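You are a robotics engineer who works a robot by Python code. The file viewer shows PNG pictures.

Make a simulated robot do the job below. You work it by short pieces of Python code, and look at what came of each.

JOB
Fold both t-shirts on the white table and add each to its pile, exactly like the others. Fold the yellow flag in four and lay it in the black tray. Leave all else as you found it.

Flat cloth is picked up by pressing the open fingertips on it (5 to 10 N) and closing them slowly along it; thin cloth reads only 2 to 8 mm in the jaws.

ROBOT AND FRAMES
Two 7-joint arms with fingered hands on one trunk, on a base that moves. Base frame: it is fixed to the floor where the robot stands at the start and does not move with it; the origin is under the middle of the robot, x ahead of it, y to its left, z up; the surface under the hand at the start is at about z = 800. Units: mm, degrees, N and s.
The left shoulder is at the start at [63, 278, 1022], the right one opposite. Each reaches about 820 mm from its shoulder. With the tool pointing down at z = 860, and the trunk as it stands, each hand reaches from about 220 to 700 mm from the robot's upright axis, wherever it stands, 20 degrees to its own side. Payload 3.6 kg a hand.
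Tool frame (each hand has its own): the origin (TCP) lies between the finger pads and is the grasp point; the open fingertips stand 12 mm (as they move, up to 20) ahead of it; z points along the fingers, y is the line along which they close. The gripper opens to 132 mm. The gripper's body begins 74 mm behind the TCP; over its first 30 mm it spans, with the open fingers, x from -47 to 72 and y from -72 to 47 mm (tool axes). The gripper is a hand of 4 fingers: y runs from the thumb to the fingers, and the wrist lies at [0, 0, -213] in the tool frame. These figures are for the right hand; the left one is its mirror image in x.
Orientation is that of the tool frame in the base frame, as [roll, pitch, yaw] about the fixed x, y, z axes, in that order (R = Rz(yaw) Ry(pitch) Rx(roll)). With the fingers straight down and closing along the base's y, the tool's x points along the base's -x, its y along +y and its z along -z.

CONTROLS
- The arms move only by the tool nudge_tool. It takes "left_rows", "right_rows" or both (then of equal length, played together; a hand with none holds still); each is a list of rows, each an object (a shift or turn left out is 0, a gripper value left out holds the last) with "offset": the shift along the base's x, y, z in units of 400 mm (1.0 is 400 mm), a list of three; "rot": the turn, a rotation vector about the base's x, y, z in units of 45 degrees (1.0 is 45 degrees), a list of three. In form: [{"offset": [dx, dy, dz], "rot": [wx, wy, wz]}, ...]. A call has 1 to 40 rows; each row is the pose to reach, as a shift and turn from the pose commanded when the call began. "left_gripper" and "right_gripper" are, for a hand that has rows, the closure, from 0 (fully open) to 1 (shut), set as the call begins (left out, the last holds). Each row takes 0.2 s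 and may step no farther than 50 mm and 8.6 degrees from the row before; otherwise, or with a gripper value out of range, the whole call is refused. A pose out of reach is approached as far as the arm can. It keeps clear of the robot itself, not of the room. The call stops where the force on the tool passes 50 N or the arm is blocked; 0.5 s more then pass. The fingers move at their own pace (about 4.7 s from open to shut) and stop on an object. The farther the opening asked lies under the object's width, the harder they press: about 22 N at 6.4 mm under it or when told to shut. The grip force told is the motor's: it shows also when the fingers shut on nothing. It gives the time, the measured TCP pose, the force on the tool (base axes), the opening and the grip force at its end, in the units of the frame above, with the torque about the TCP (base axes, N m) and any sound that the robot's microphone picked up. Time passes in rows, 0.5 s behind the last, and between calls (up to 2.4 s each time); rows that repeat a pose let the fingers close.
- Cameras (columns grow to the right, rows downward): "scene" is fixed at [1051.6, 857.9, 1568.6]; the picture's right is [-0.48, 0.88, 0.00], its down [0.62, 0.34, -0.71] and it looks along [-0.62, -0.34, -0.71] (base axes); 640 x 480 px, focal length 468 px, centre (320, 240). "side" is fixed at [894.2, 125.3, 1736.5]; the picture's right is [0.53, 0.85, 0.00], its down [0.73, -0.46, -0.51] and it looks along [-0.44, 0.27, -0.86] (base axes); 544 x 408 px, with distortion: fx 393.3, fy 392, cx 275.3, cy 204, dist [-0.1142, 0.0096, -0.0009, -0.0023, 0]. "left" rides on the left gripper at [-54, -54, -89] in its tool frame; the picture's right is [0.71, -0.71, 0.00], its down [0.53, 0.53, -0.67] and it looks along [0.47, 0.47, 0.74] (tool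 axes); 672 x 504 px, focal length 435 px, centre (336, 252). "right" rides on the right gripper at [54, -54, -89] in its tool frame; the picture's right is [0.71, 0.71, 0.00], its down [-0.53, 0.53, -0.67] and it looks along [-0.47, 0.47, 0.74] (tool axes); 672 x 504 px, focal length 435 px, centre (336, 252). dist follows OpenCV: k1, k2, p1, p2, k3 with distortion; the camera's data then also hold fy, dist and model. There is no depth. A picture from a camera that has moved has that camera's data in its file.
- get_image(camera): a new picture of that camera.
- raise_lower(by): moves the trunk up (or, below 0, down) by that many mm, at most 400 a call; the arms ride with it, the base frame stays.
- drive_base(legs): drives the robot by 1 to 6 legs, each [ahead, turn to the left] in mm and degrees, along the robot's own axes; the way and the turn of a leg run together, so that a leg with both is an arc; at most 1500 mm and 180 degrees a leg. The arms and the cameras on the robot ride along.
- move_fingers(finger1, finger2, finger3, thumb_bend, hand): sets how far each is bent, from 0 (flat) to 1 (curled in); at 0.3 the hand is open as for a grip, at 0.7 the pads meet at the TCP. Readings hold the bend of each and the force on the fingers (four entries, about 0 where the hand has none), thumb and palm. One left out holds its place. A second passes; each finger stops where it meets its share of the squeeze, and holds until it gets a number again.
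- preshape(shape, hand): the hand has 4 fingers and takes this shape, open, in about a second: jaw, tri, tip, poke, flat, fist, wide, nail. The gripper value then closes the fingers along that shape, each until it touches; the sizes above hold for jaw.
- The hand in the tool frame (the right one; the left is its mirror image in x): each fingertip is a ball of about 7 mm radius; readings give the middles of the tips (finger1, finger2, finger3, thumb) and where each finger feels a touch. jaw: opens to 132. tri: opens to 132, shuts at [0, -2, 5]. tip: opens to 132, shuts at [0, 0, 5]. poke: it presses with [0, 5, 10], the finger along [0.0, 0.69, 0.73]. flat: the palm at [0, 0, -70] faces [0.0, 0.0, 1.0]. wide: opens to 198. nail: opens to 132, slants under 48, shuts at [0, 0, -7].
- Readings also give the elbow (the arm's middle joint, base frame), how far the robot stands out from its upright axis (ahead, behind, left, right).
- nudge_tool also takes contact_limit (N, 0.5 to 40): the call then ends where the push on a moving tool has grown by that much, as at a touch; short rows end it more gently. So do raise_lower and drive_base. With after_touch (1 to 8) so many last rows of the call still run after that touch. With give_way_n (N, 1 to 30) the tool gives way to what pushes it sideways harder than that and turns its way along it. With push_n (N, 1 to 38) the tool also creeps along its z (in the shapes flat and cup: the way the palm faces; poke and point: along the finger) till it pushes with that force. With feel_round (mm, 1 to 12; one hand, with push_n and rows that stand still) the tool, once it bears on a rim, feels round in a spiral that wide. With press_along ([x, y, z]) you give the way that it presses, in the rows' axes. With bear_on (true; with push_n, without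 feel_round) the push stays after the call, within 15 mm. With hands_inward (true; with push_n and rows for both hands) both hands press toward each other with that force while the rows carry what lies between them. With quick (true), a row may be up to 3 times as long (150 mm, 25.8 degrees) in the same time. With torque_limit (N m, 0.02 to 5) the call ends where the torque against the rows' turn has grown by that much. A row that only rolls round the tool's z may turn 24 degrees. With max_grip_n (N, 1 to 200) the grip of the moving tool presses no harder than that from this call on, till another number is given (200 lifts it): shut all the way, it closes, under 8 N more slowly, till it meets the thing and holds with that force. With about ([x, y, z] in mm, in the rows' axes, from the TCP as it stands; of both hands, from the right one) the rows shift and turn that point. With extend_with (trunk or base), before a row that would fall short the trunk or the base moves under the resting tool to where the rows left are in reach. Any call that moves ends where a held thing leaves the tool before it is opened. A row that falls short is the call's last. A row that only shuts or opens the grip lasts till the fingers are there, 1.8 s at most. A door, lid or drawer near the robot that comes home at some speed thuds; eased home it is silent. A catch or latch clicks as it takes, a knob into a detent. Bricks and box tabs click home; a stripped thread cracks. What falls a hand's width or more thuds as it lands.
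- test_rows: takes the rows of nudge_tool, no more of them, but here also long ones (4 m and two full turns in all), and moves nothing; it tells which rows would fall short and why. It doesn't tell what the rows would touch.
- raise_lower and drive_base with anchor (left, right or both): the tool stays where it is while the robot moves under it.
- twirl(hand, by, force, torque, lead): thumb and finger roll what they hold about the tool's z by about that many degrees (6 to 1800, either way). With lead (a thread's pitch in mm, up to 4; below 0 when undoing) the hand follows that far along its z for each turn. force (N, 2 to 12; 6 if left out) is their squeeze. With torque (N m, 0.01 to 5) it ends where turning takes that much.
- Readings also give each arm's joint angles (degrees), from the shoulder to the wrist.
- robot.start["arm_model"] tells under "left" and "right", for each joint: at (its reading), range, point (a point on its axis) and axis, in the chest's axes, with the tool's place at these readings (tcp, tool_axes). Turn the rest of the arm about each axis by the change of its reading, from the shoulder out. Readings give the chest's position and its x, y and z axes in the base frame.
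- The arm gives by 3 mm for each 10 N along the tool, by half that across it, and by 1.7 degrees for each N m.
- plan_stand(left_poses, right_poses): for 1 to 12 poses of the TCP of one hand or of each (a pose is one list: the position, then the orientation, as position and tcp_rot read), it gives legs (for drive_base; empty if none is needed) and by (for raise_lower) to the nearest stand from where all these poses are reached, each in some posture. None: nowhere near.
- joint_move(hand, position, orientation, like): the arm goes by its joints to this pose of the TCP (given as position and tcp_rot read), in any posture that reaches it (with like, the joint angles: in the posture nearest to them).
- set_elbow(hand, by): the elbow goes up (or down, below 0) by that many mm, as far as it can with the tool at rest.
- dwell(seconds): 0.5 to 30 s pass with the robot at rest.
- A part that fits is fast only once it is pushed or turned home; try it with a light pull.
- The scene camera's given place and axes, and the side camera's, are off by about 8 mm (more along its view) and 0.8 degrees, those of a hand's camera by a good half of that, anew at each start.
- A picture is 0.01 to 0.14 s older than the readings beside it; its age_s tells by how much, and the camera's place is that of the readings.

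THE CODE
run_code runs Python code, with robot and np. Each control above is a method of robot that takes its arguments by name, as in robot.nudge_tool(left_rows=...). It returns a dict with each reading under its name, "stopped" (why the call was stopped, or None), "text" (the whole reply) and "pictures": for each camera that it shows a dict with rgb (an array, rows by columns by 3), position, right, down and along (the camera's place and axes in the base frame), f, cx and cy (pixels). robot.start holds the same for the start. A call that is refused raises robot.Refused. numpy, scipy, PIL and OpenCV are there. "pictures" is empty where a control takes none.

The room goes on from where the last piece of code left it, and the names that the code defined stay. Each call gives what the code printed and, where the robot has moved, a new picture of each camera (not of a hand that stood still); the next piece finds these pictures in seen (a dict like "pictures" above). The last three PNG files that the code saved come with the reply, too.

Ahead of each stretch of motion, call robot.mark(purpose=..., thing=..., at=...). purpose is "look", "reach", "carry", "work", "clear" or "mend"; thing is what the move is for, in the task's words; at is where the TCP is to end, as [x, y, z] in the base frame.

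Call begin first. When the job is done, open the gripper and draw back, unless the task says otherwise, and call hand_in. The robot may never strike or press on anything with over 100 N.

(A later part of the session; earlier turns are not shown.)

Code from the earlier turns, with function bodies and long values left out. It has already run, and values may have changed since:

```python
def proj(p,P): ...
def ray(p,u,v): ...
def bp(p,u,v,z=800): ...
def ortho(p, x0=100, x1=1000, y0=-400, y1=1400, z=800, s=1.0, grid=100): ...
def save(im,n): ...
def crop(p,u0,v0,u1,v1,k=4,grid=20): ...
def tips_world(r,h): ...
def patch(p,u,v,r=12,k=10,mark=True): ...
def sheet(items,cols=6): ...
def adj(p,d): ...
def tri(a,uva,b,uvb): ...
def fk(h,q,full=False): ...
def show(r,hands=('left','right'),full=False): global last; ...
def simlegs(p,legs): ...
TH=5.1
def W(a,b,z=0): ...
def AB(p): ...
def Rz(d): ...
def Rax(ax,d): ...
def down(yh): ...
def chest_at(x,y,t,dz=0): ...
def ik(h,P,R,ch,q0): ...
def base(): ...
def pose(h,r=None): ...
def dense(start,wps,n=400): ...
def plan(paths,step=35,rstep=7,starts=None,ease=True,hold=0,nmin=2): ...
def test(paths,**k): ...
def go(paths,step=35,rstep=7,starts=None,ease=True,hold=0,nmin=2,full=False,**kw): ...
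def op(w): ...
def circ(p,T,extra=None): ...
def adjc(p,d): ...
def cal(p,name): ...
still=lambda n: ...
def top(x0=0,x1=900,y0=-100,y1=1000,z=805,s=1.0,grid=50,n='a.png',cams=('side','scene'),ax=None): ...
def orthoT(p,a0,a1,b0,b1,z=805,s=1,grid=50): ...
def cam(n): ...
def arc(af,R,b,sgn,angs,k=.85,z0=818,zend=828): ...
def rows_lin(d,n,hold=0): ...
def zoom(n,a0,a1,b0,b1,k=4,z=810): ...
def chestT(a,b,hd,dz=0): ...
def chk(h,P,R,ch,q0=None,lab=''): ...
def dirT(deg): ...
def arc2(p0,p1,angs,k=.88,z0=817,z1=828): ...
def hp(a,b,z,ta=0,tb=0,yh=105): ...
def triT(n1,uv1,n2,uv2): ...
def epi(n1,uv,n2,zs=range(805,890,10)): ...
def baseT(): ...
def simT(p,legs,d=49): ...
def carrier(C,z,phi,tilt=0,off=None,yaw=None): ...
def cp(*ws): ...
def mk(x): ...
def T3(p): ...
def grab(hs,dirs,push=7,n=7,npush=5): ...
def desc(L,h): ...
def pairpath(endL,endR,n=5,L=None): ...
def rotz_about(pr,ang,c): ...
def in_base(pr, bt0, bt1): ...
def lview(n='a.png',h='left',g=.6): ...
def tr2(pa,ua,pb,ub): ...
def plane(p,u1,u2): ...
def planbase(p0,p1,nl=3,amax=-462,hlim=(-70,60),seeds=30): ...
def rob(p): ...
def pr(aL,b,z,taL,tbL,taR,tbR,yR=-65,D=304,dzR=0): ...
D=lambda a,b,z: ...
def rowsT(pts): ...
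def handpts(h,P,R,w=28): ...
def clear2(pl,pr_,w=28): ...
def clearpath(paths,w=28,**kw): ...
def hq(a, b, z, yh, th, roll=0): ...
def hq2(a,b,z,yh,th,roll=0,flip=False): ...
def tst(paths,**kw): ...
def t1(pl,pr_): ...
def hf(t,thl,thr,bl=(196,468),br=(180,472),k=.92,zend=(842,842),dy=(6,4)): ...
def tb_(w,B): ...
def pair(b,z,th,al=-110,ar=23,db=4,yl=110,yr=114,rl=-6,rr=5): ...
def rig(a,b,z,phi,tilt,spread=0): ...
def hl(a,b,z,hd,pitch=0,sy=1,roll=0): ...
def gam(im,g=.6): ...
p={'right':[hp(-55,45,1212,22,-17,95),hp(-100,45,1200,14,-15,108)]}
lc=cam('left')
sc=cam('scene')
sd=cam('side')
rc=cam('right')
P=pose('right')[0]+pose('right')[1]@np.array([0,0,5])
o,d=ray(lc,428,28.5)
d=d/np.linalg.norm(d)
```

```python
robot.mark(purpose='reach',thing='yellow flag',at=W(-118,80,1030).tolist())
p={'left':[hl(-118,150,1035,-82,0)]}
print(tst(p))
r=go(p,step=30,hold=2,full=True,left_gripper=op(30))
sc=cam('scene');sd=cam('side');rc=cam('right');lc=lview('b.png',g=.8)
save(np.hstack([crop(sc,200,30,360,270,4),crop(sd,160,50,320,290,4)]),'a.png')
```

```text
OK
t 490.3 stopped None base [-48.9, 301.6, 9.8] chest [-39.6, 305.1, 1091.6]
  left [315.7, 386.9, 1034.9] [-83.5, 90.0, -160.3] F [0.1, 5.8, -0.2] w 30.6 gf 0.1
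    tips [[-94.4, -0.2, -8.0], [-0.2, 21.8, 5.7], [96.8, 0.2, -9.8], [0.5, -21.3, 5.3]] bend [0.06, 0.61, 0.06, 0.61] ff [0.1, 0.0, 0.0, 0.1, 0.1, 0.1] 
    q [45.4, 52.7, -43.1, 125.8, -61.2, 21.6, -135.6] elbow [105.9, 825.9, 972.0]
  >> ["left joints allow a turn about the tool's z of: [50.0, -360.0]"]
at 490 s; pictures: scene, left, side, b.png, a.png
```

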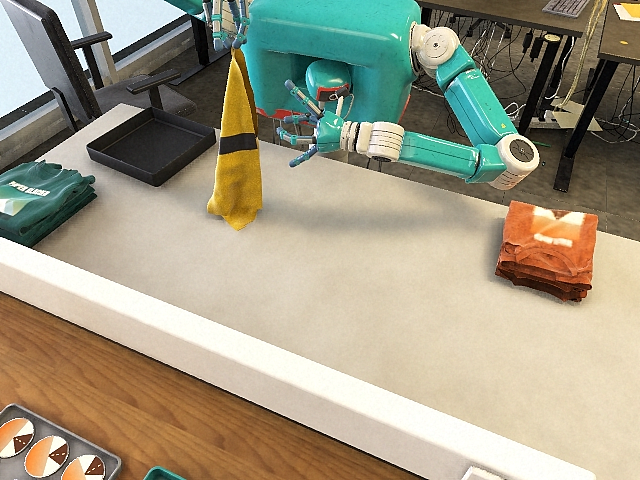

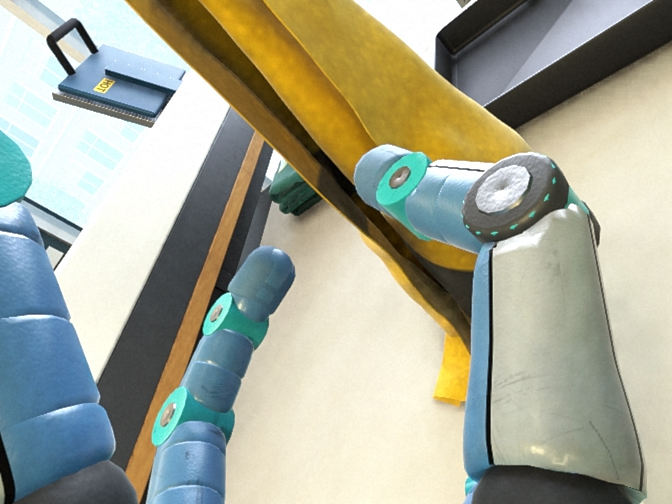

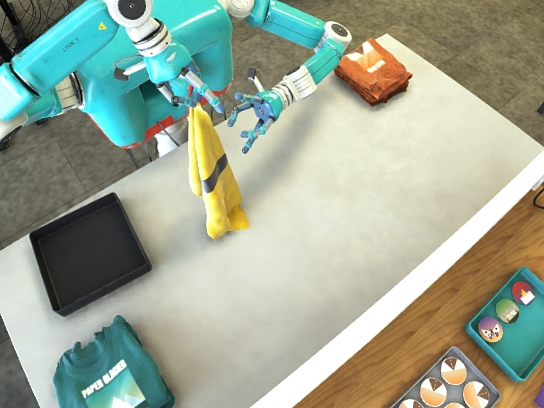

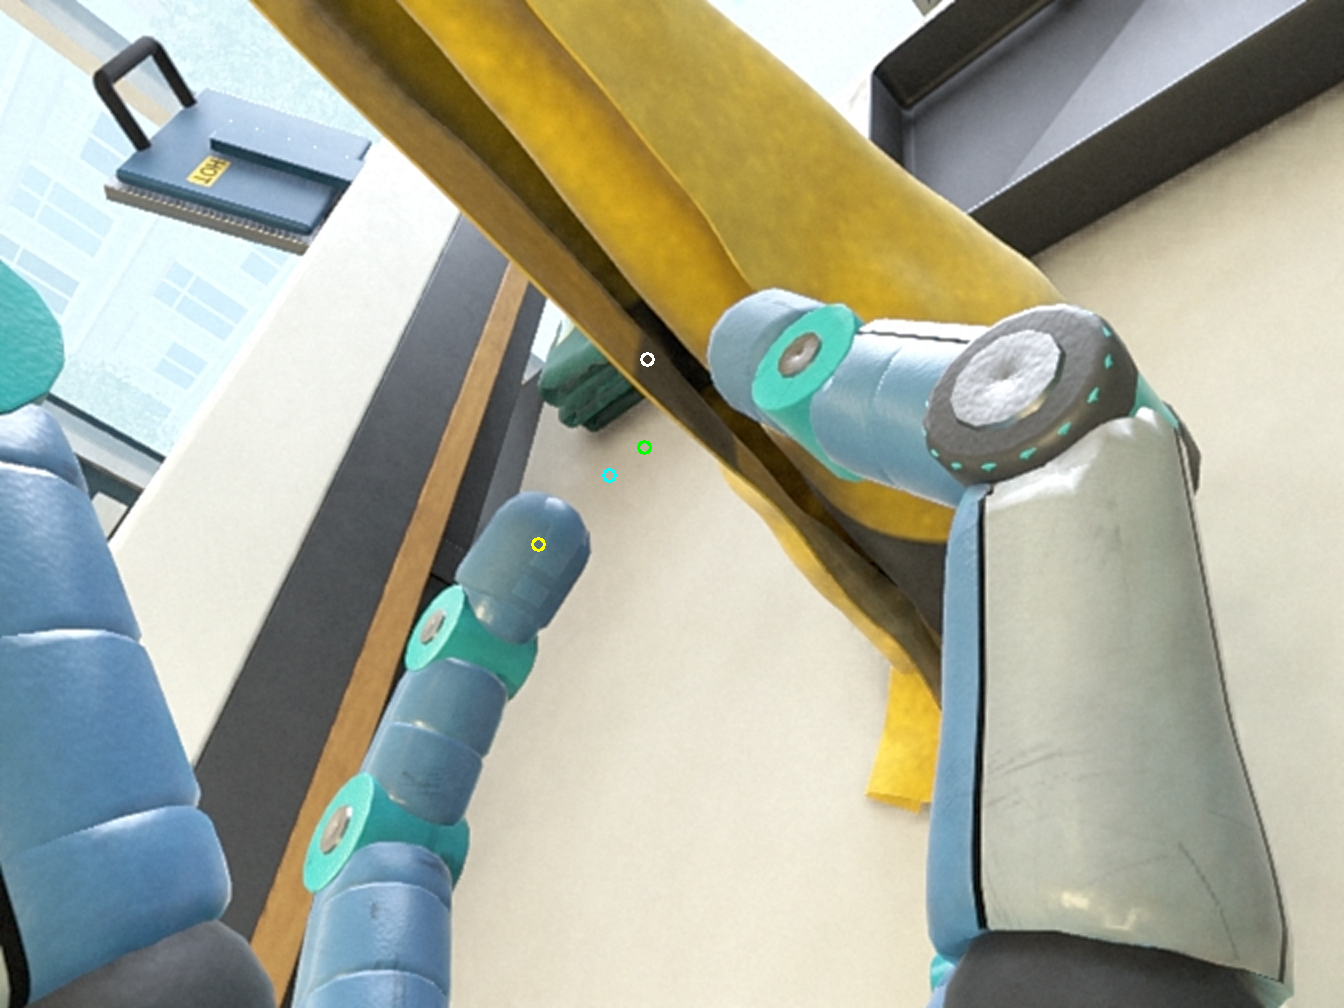

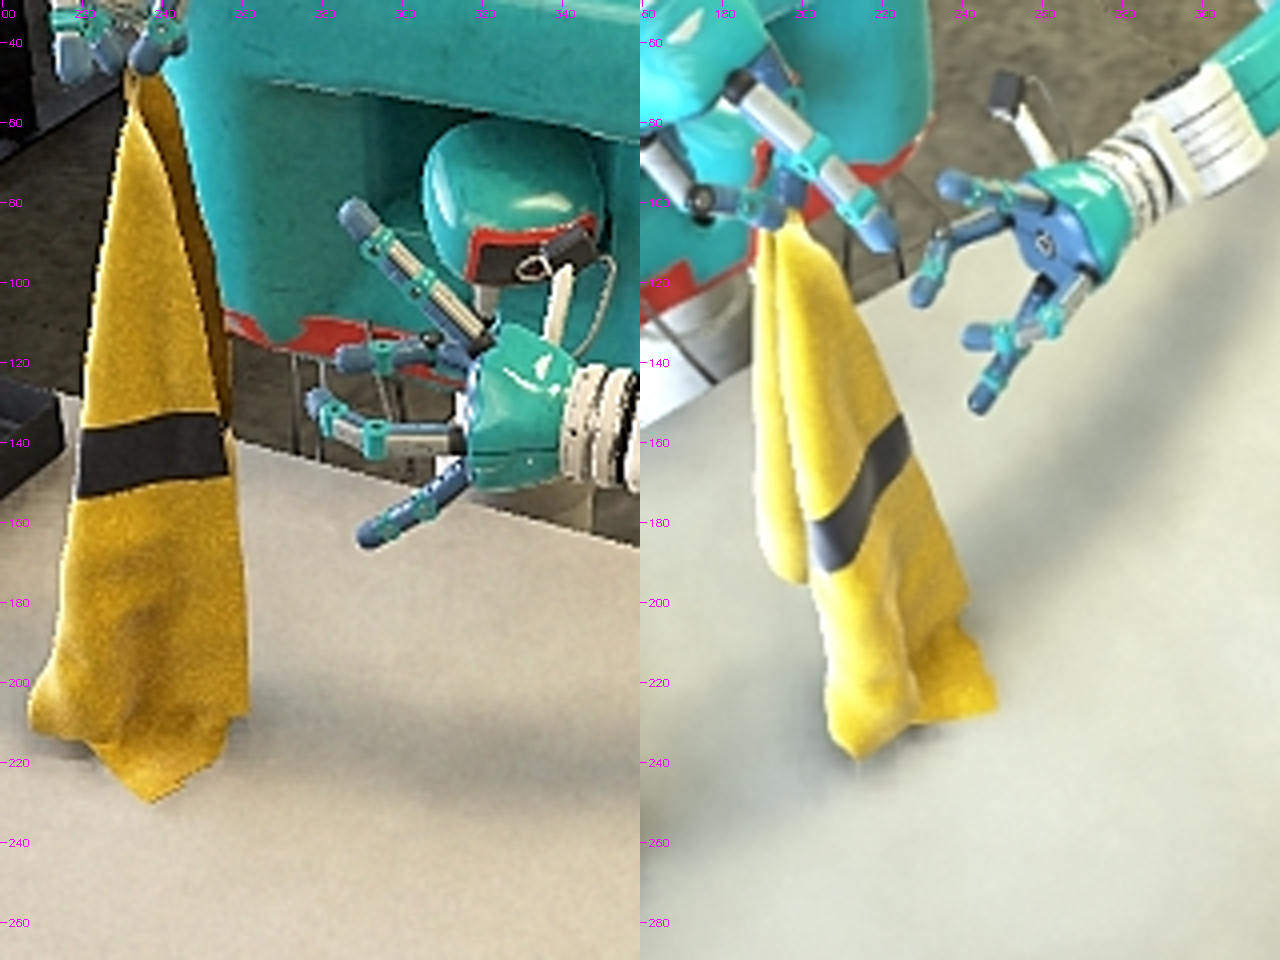

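```python
def match(pa,ua,pb,poly):
    poly=np.array(poly,float);ts=np.linspace(0,len(poly)-1,200);U=np.c_[np.interp(ts,range(len(poly)),poly[:,0]),np.interp(ts,range(len(poly)),poly[:,1])]
    res=[tri(pa,ua,pb,u) for u in U];i=int(np.argmin([r[1] for r in res]));return T3(res[i][0]).round(),round(res[i][1],1),U[i].round()
e2=[(243.5,55),(248.5,76),(253.5,94),(256.5,110),(257.3,125),(257,136),(255,150)]
for uv in[(265,0),(292,38),(320,72),(345,100),(372,140)]: print('edge2',uv,match(lc,uv,sc,e2))
e1=[(234,56),(241,75),(248,100),(254,130),(257,150),(260,175),(261,207)]
for uv in[(126,0),(200,82),(280,158),(320,195),(361,232)]: print('edge1',uv,match(lc,uv,sc,e1))
for uv in[(200,0),(260,80),(310,140),(350,185)]:
    o,d=ray(lc,*uv);d=d/np.linalg.norm(d);print('mid',uv,[T3(o+d*t).round().tolist() for t in(170,190,210,230)])
print(T3(np.array(lc['position'])))
save(gam(crop(sc,215,35,285,175,7),.6),'a.png')
```

```text
edge2 (265, 0) (array([-122.,   72., 1076.]), np.float64(0.4), array([254.,  99.]))
edge2 (292, 38) (array([-120.,   75., 1063.]), np.float64(0.0), array([256., 105.]))
edge2 (320, 72) (array([-119.,   76., 1048.]), np.float64(0.4), array([257., 112.]))
edge2 (345, 100) (array([-118.,   76., 1035.]), np.float64(0.5), array([257., 117.]))
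edge2 (372, 140) (array([-115.,   77., 1016.]), np.float64(0.3), array([257., 126.]))
edge1 (126, 0) (array([ -88.,   74., 1109.]), np.float64(0.5), array([246.,  91.]))
edge1 (200, 82) (array([ -86.,   81., 1076.]), np.float64(0.7), array([250., 108.]))
edge1 (280, 158) (array([ -86.,   85., 1037.]), np.float64(0.4), array([253., 125.]))
edge1 (320, 195) (array([ -85.,   87., 1015.]), np.float64(0.3), array([255., 135.]))
edge1 (361, 232) (array([-85.,  89., 989.]), np.float64(0.2), array([256., 145.]))
mid (200, 0) [[-107.0, 75.0, 1092.0], [-98.0, 57.0, 1092.0], [-89.0, 40.0, 1093.0], [-80.0, 22.0, 1094.0]]
mid (260, 80) [[-102.0, 79.0, 1062.0], [-93.0, 62.0, 1059.0], [-83.0, 45.0, 1057.0], [-73.0, 27.0, 1054.0]]
mid (310, 140) [[-102.0, 86.0, 1036.0], [-92.0, 70.0, 1030.0], [-82.0, 53.0, 1024.0], [-72.0, 37.0, 1018.0]]
mid (350, 185) [[-103.0, 94.0, 1014.0], [-94.0, 79.0, 1006.0], [-84.0, 63.0, 998.0], [-74.0, 48.0, 990.0]]
[-184.1  226.5 1084.2]
at 490 s; pictures: a.png
```

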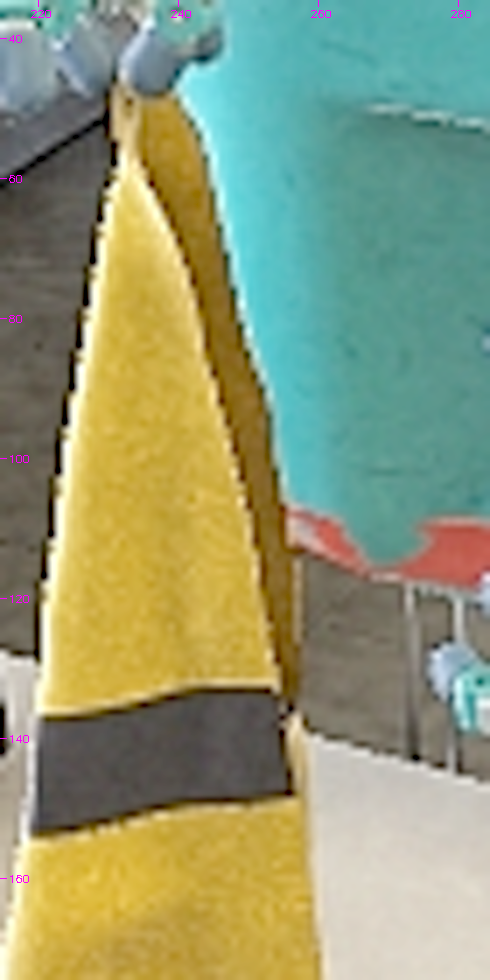

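```python
p={'left':[hl(-120,92,1036,-92,0),hl(-128,65,1034,-98,0)]}
print(tst(p))
r=go(p,step=16,hold=2,full=True,left_gripper=op(20))
sc=cam('scene');sd=cam('side');rc=cam('right');lc=lview('b.png',g=.8)
save(np.hstack([crop(sc,200,30,360,270,4),crop(sd,160,50,320,290,4)]),'a.png')
```

```text
OK
t 492.2 stopped None base [-48.9, 301.6, 9.8] chest [-39.5, 305.1, 1091.7]
  left [314.4, 301.3, 1034.0] [9.5, 89.7, -83.3] F [0.7, 5.2, -1.1] w 20.7 gf 0.2
    tips [[-92.7, 0.2, -5.6], [0.1, 16.6, 5.4], [93.3, -0.4, -6.0], [0.0, -17.1, 4.9]] bend [0.08, 0.64, 0.08, 0.64] ff [0.1, 0.1, 0.0, 0.1, 0.0, 0.0] 
    q [53.4, 34.5, -46.4, 111.0, -54.7, 35.6, -145.2] elbow [172.7, 746.1, 948.9]
  >> ["left joints allow a turn about the tool's z of: [40.0, -360.0]"]
at 493 s; pictures: scene, left, side, b.png, a.png
```

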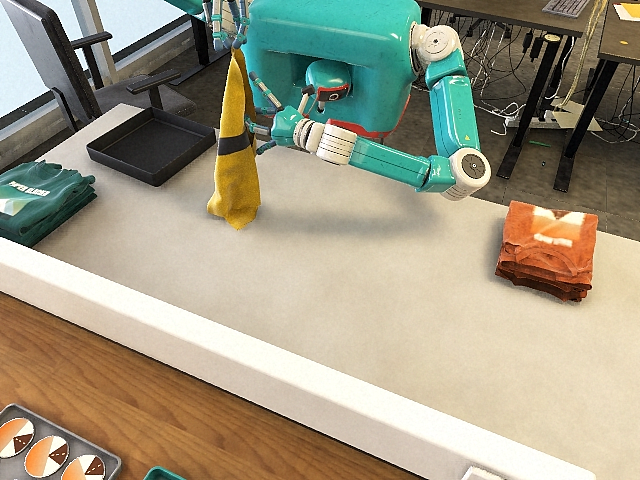

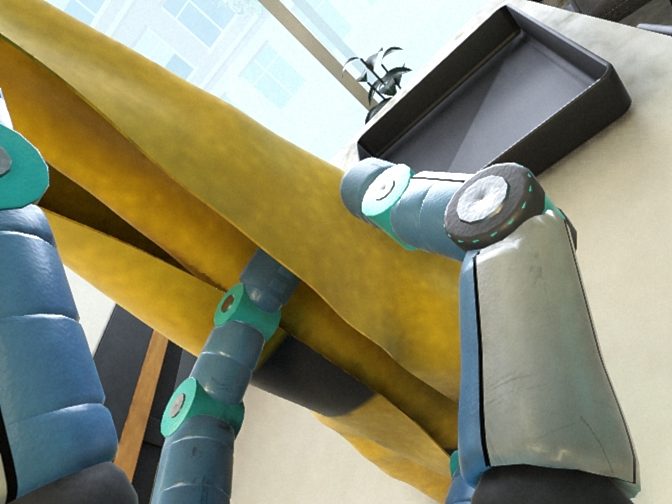

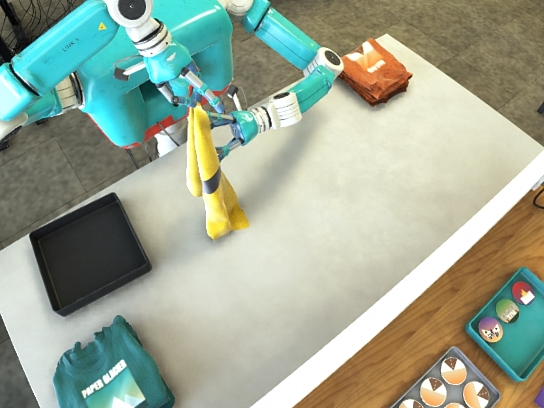

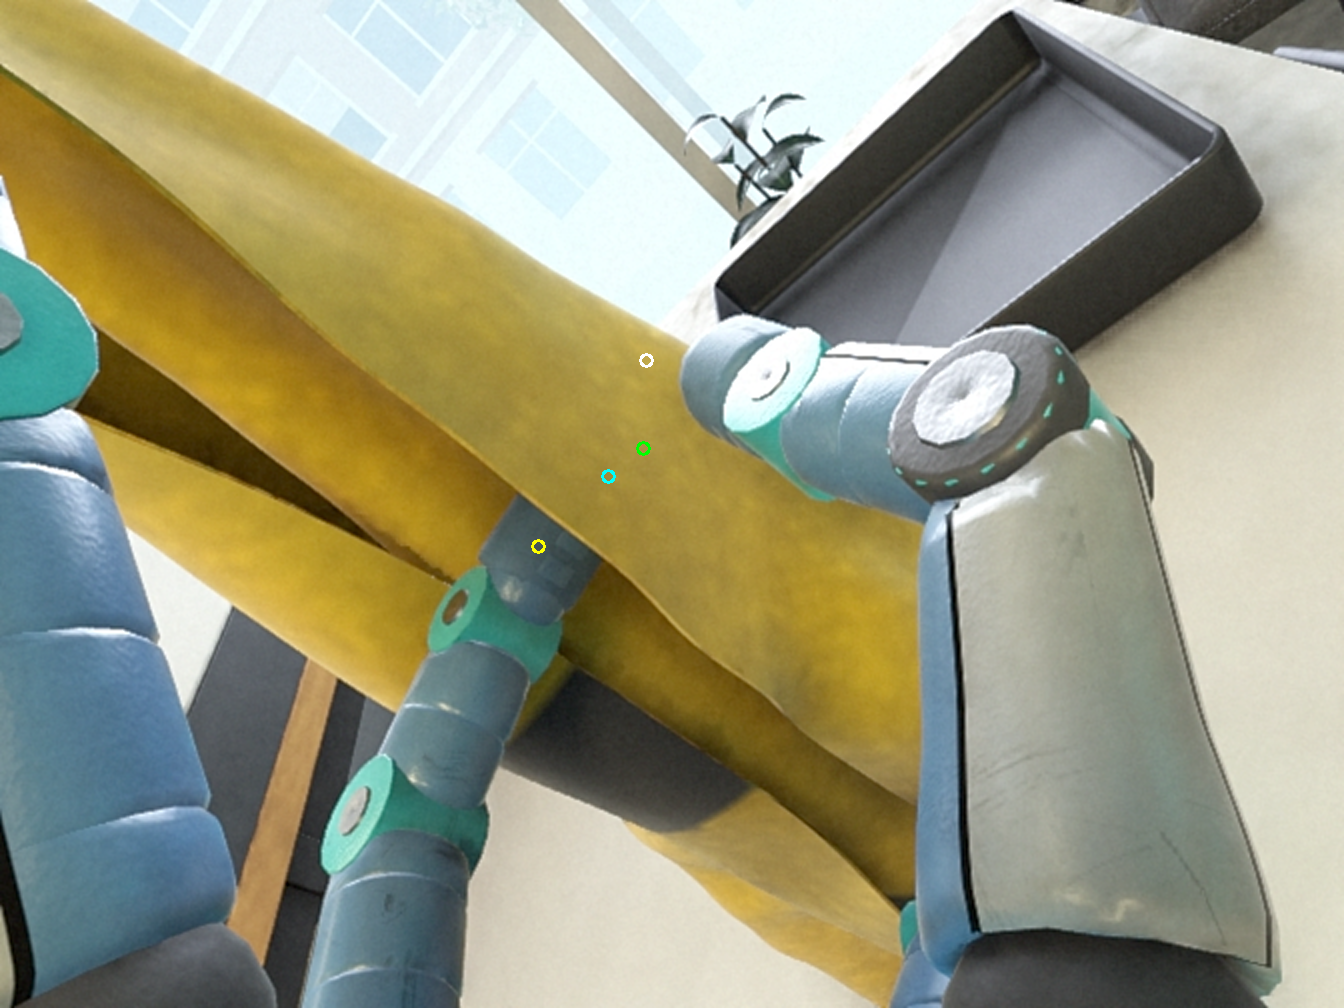

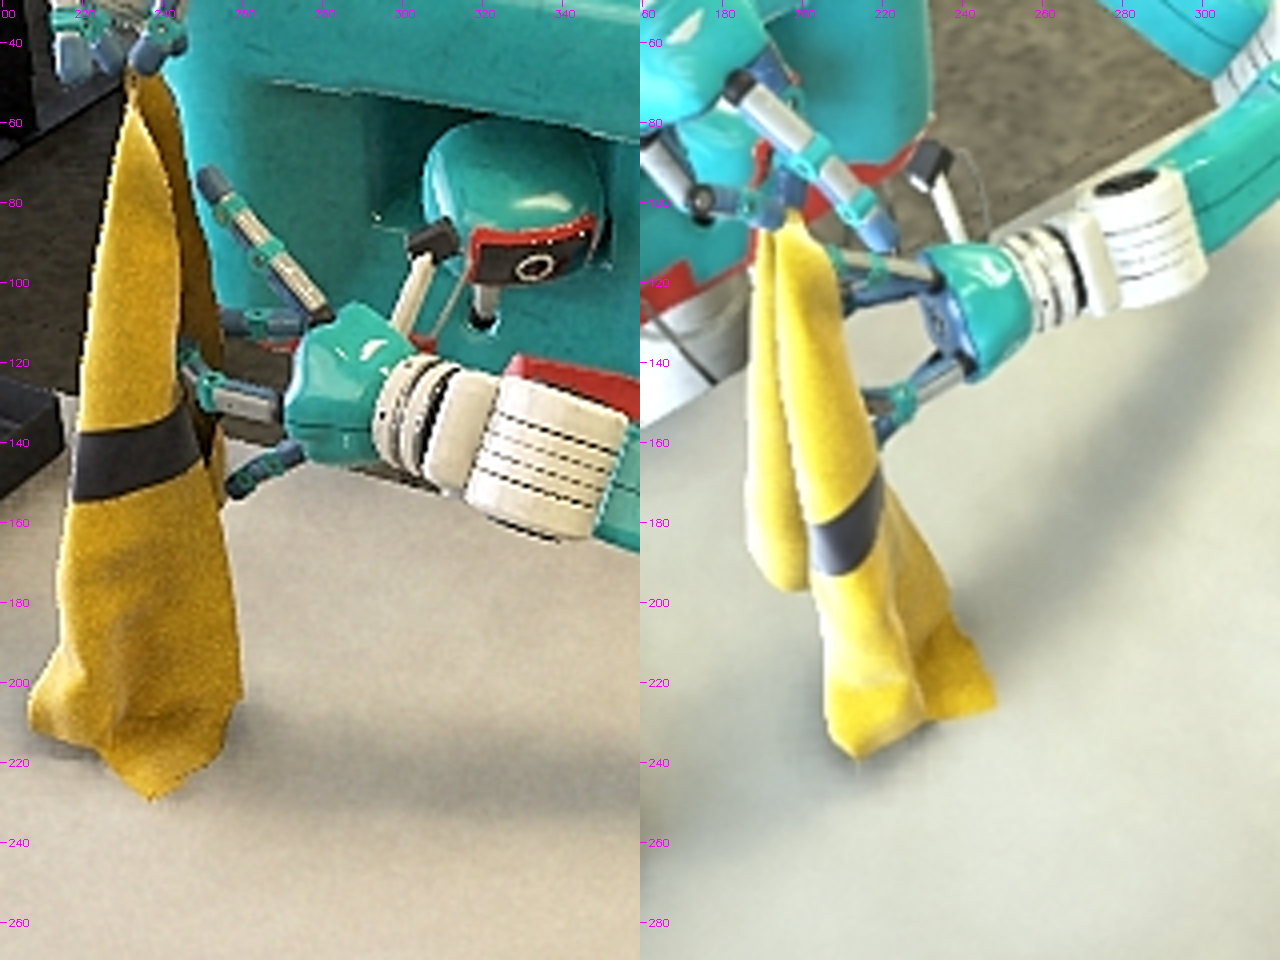

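```python
p={'left':[hl(-130,57,1015,-98,2),hl(-136,57,975,-98,4)]}
print(tst(p))
r=go(p,step=13,hold=2,full=True)
sc=cam('scene');sd=cam('side');rc=cam('right');lc=lview('b.png',g=.8)
save(np.hstack([crop(sc,200,30,360,270,4),crop(sd,160,50,320,290,4)]),'a.png')
```

```text
OK
t 494.5 stopped None base [-48.9, 301.6, 9.8] chest [-39.5, 305.1, 1091.7]
  left [306.6, 293.3, 974.8] [-179.9, 85.9, 87.2] F [1.0, 5.1, -1.2] w 20.7 gf 0.1
    tips [[-92.7, 0.2, -5.6], [0.1, 16.6, 5.4], [93.3, -0.4, -6.0], [0.0, -17.1, 4.9]] bend [0.08, 0.64, 0.08, 0.64] ff [0.0, 0.0, 0.0, 0.0, 0.0, 0.0] 
    q [50.5, 33.7, -51.3, 110.0, -59.3, 35.6, -147.6] elbow [163.0, 743.0, 932.9]
  >> ["left joints allow a turn about the tool's z of: [30.0, -360.0]"]
at 495 s; pictures: scene, left, side, b.png, a.png
```

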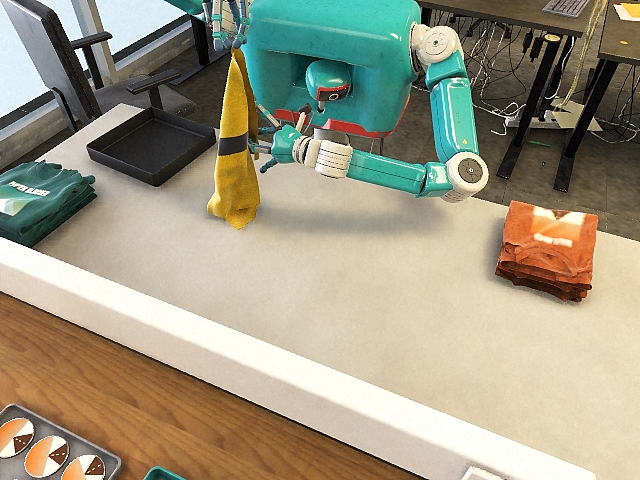

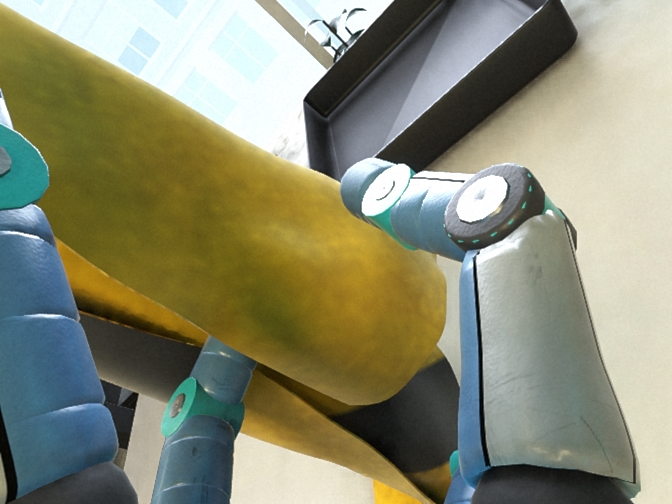

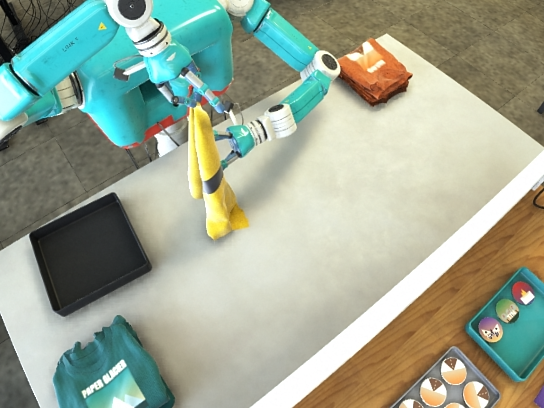

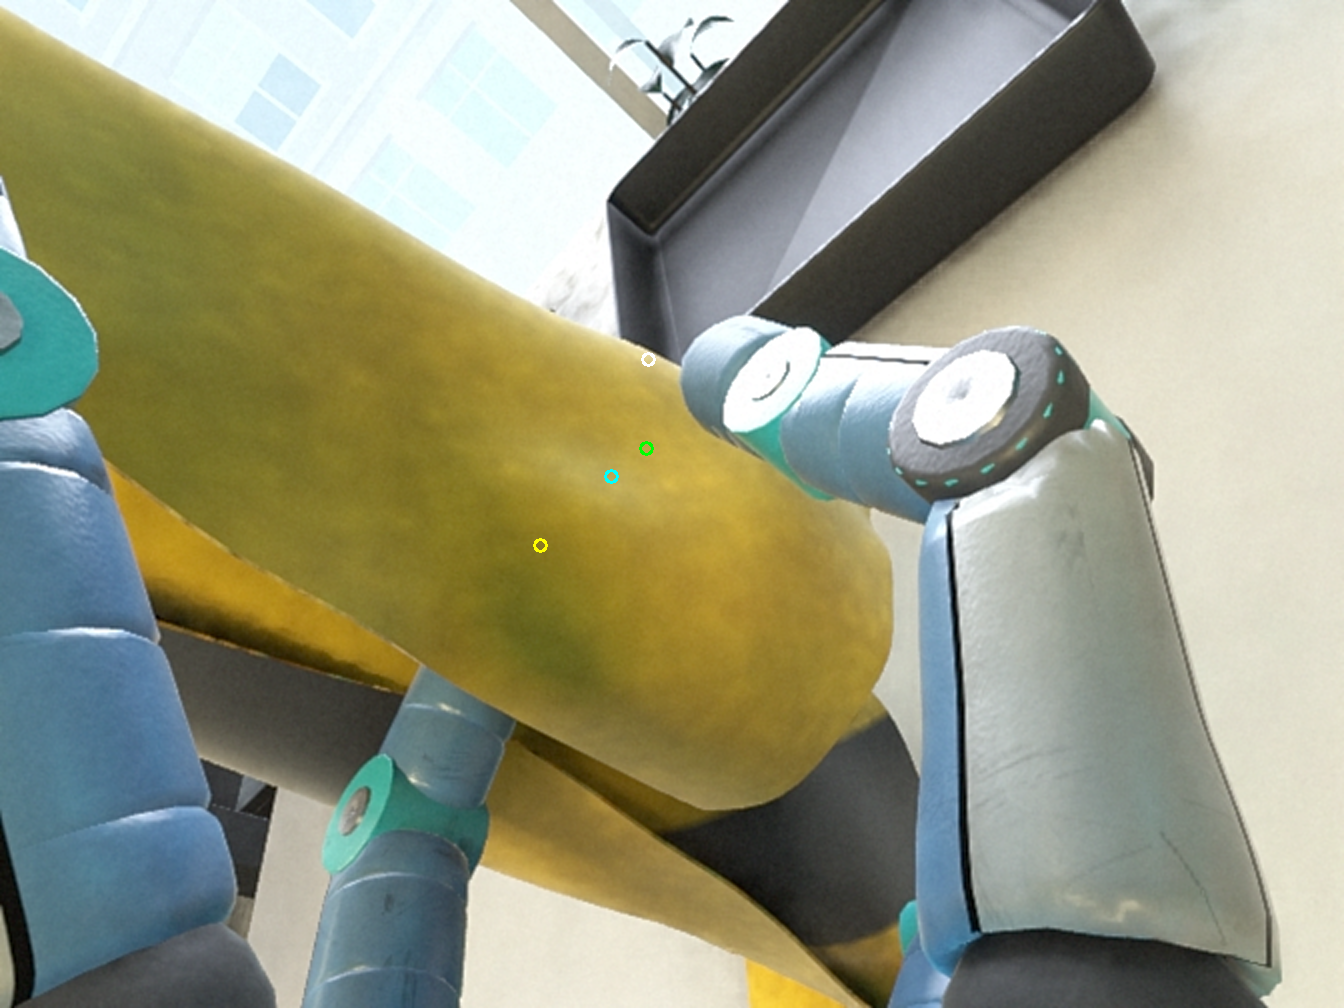

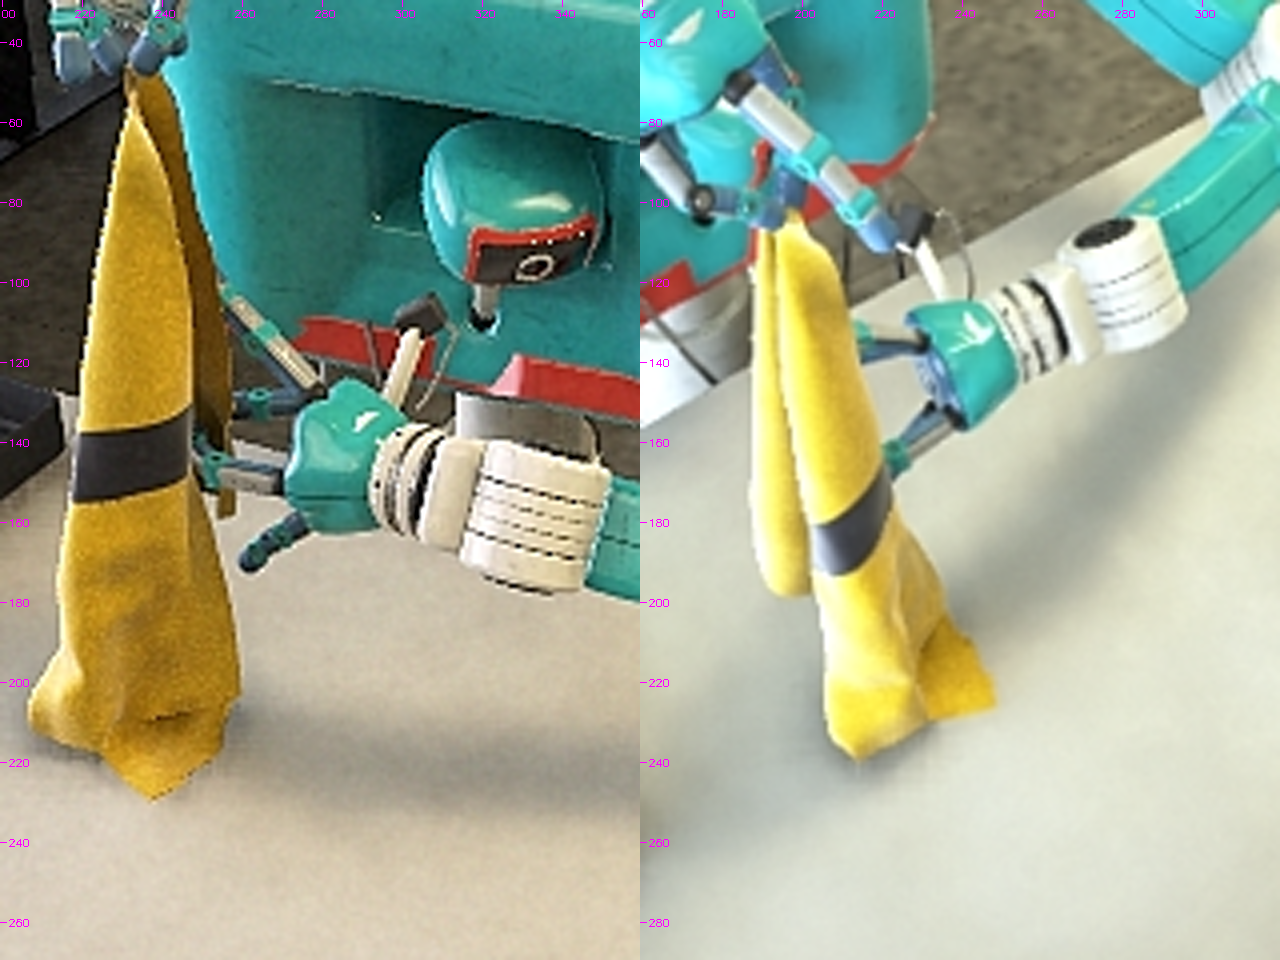

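```python
p_,e=tri(lc,(355,404),sc,(258,158.5));P,R=pose('left');print(T3(p_).round(),e,(R.T@(p_-P)).round(), np.linalg.norm(p_-pose('right')[0]))
for uv in[(130,287),(210,333),(256,358),(390,396),(435,345)]:
    o,d=ray(lc,*uv);o2=R.T@(o-P);d2=R.T@d
    print(uv,[(o2+d2*(y-o2[1])/d2[1]).round().tolist() for y in(8,14,20)])
save(gam(crop(sc,230,110,300,190,10),.6),'a.png')
```

```text
[-107.   76.  936.] 1.5 [ 40.  26. -20.] 265.9313633252009
(130, 287) [[-36.0, 8.0, -34.0], [-35.0, 14.0, -29.0], [-34.0, 20.0, -25.0]]
(210, 333) [[-20.0, 8.0, -35.0], [-17.0, 14.0, -30.0], [-14.0, 20.0, -26.0]]
(256, 358) [[-9.0, 8.0, -35.0], [-5.0, 14.0, -31.0], [-2.0, 20.0, -26.0]]
(390, 396) [[32.0, 8.0, -27.0], [40.0, 14.0, -21.0], [48.0, 20.0, -15.0]]
(435, 345) [[60.0, 8.0, 3.0], [71.0, 14.0, 12.0], [82.0, 20.0, 20.0]]
at 495 s; pictures: a.png
```

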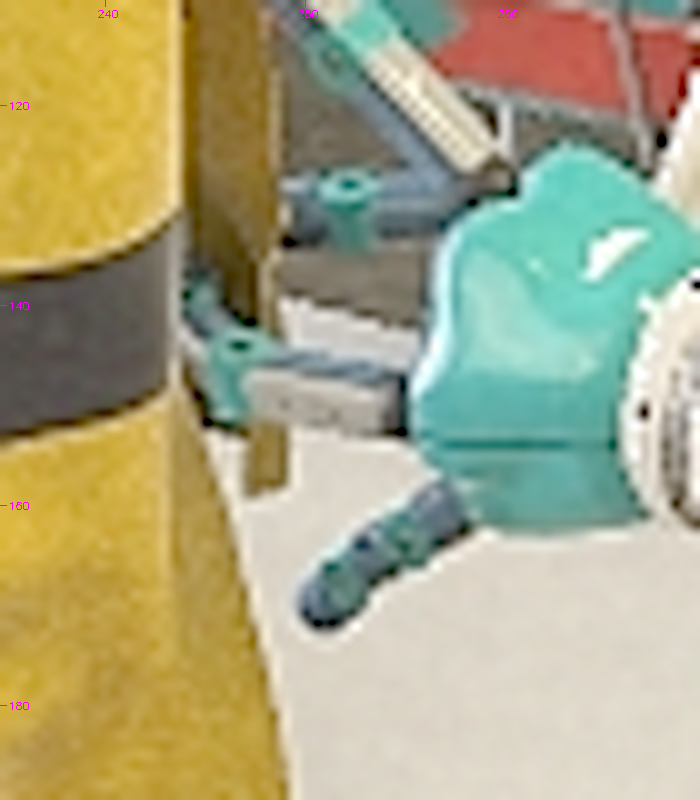

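```python
r=go({'left':[hl(-129,71,951,-98,4)]},step=12,nmin=3)
lview('a.png',g=.8)
r=show(robot.nudge_tool(left_rows=still(2),left_gripper=1),hands=['left'],full=True)
lc=lview('b.png',g=.8)
```

```text
t 496.5 stopped None base [-48.9, 301.6, 9.8] chest [-39.5, 305.1, 1091.7]
  left [312.2, 307.5, 951.1] [179.9, 85.9, 87.1] F [0.9, 5.2, -1.5] w 20.7 gf 0.0
  >> ["left joints allow a turn about the tool's z of: [30.0, -360.0]"]
t 499.0 stopped None base [-48.9, 301.6, 9.8] chest [-39.6, 305.0, 1091.7]
  left [311.9, 307.2, 951.3] [179.7, 85.8, 86.8] F [1.1, 5.5, -1.5] w 0.0 gf 22.2
    tips [[-84.4, -0.1, -1.0], [-0.1, 3.3, 9.4], [86.3, -0.4, -0.3], [0.1, -3.1, 5.7]] bend [0.17, 0.67, 0.17, 0.7] ff [0.0, 0.1, 0.1, 0.0, 0.0, 0.0] 
    q [46.7, 33.6, -49.8, 107.4, -57.6, 39.2, -153.0] elbow [149.1, 745.1, 918.1]
at 499 s; pictures: scene, left, side, a.png, b.png
```

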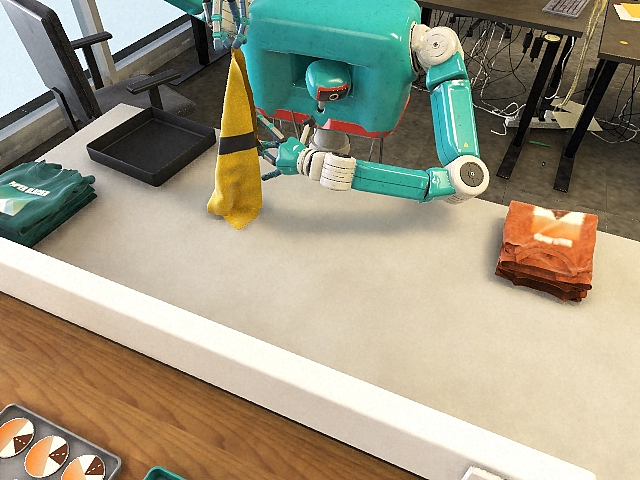

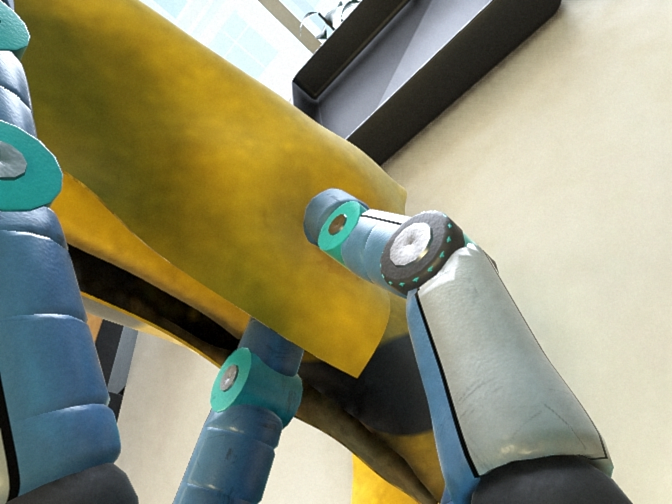

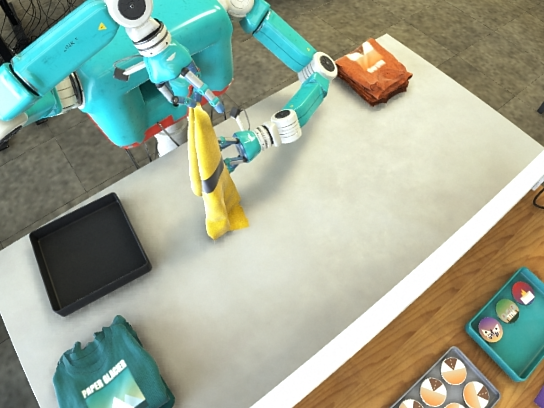

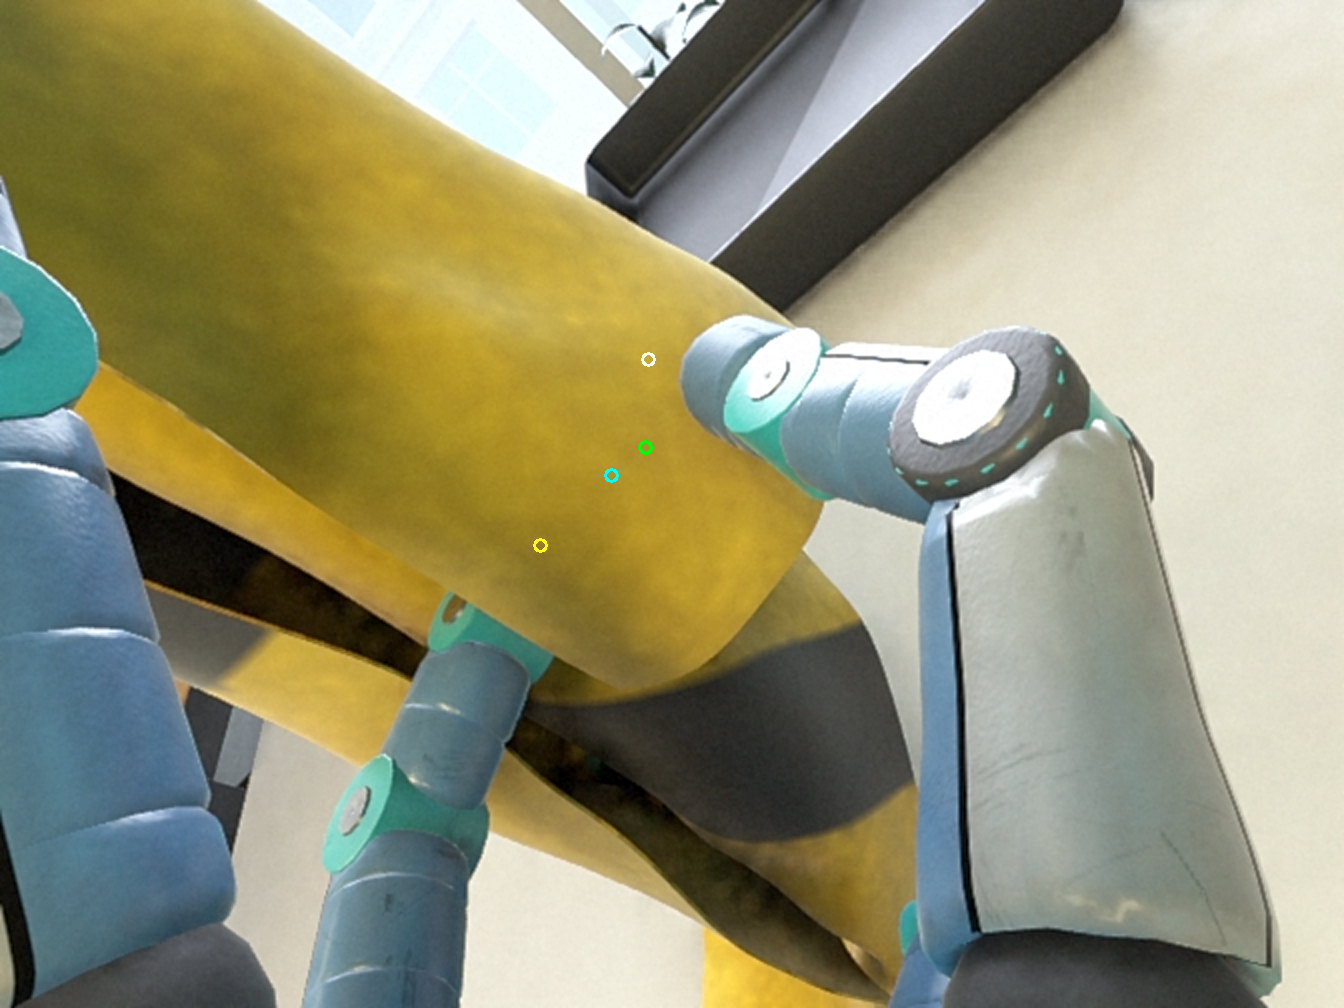

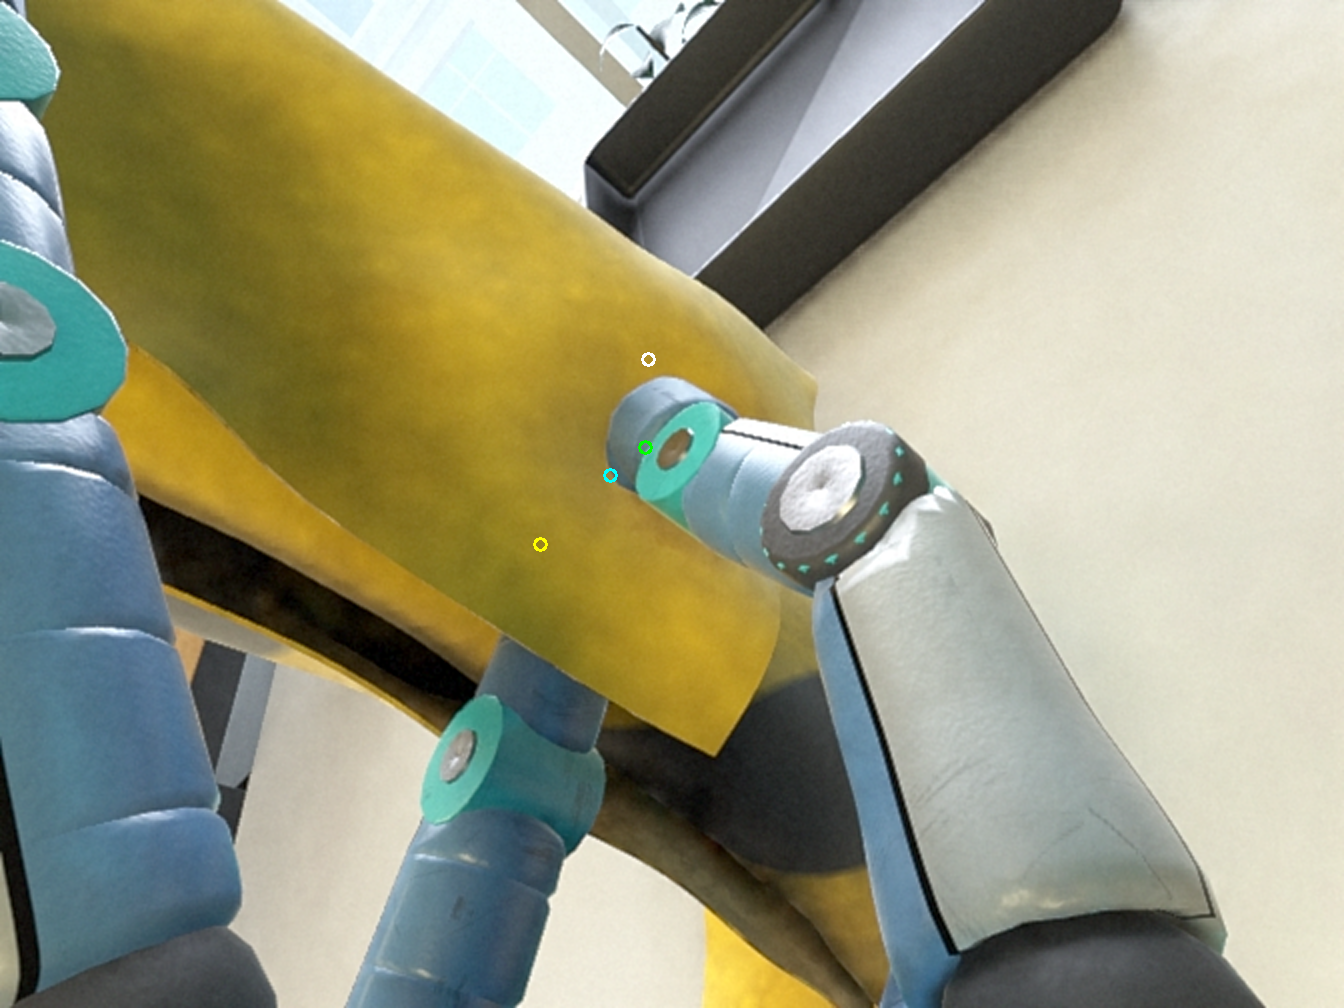

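```python
P,R=pose('left')
for uv in[(358,377),(250,318),(150,250),(389,305)]:
    o,d=ray(lc,*uv);o2=R.T@(o-P);d2=R.T@d;print(uv,(o2+d2*(0-o2[1])/d2[1]).round())
tipd=lambda pl,pr_:np.linalg.norm(pl[0]+pl[1][:,2]*6-pr_[0]-pr_[1][:,2]*6)
print(tipd(pose('left'),pose('right')))
def fl(a,b,z,psi,tilt,hw=122,dl=-12,dr=15,out=0):
    # pair holding the flag's short edge; tilt>0: wrists toward -u (robot)
    u=dirT(psi);v=dirT(psi+90);c=W(a,b,z);Rt=Rax(v,-tilt)
    return {'left':(c+hw*v,Rt@Rax(u,-out)@down(TH+psi+dl)),'right':(c-hw*v,Rt@Rax(u,out)@down(TH+psi+dr))}
e=fl(-195,110,1212,10,20,out=8)
for h in e: print(h,T3(e[h][0]).round(),T3(e[h][0]-213*e[h][1][:,2]).round())
for a in(-195,-170):
  for tl in(10,25,40):
    e=fl(a,110,1212,10,tl,out=8);p=pairpath(e['left'],e['right'],6,L=6)
    print(a,tl,tst(p),min(clearpath(p,w=0)))
print([T3(x[0]).round().tolist() for x in p['left']],[T3(x[0]).round().tolist() for x in p['right']])
```

```text
(358, 377) [ 12.   0. -34.]
(250, 318) [-17.   0. -35.]
(150, 250) [-37.   0. -33.]
(389, 305) [26.  0. -5.]
246.72575781970153
left [-216.  230. 1212.] [-292.  247. 1410.]
right [-174.  -10. 1212.] [-240.  -52. 1410.]
-195 10 OK 42
-195 25 OK 42
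-195 40 OK 42
-170 10 OK 42
-170 25 OK 42
-170 40 OK 42
[[-143.0, 108.0, 983.0], [-155.0, 142.0, 1021.0], [-166.0, 172.0, 1064.0], [-176.0, 197.0, 1111.0], [-184.0, 217.0, 1160.0], [-191.0, 230.0, 1212.0]] [[-106.0, 25.0, 1214.0], [-112.0, 8.0, 1221.0], [-119.0, -4.0, 1224.0], [-128.0, -12.0, 1222.0], [-138.0, -14.0, 1218.0], [-149.0, -10.0, 1212.0]]
at 501 s; pictures: scene, side
```

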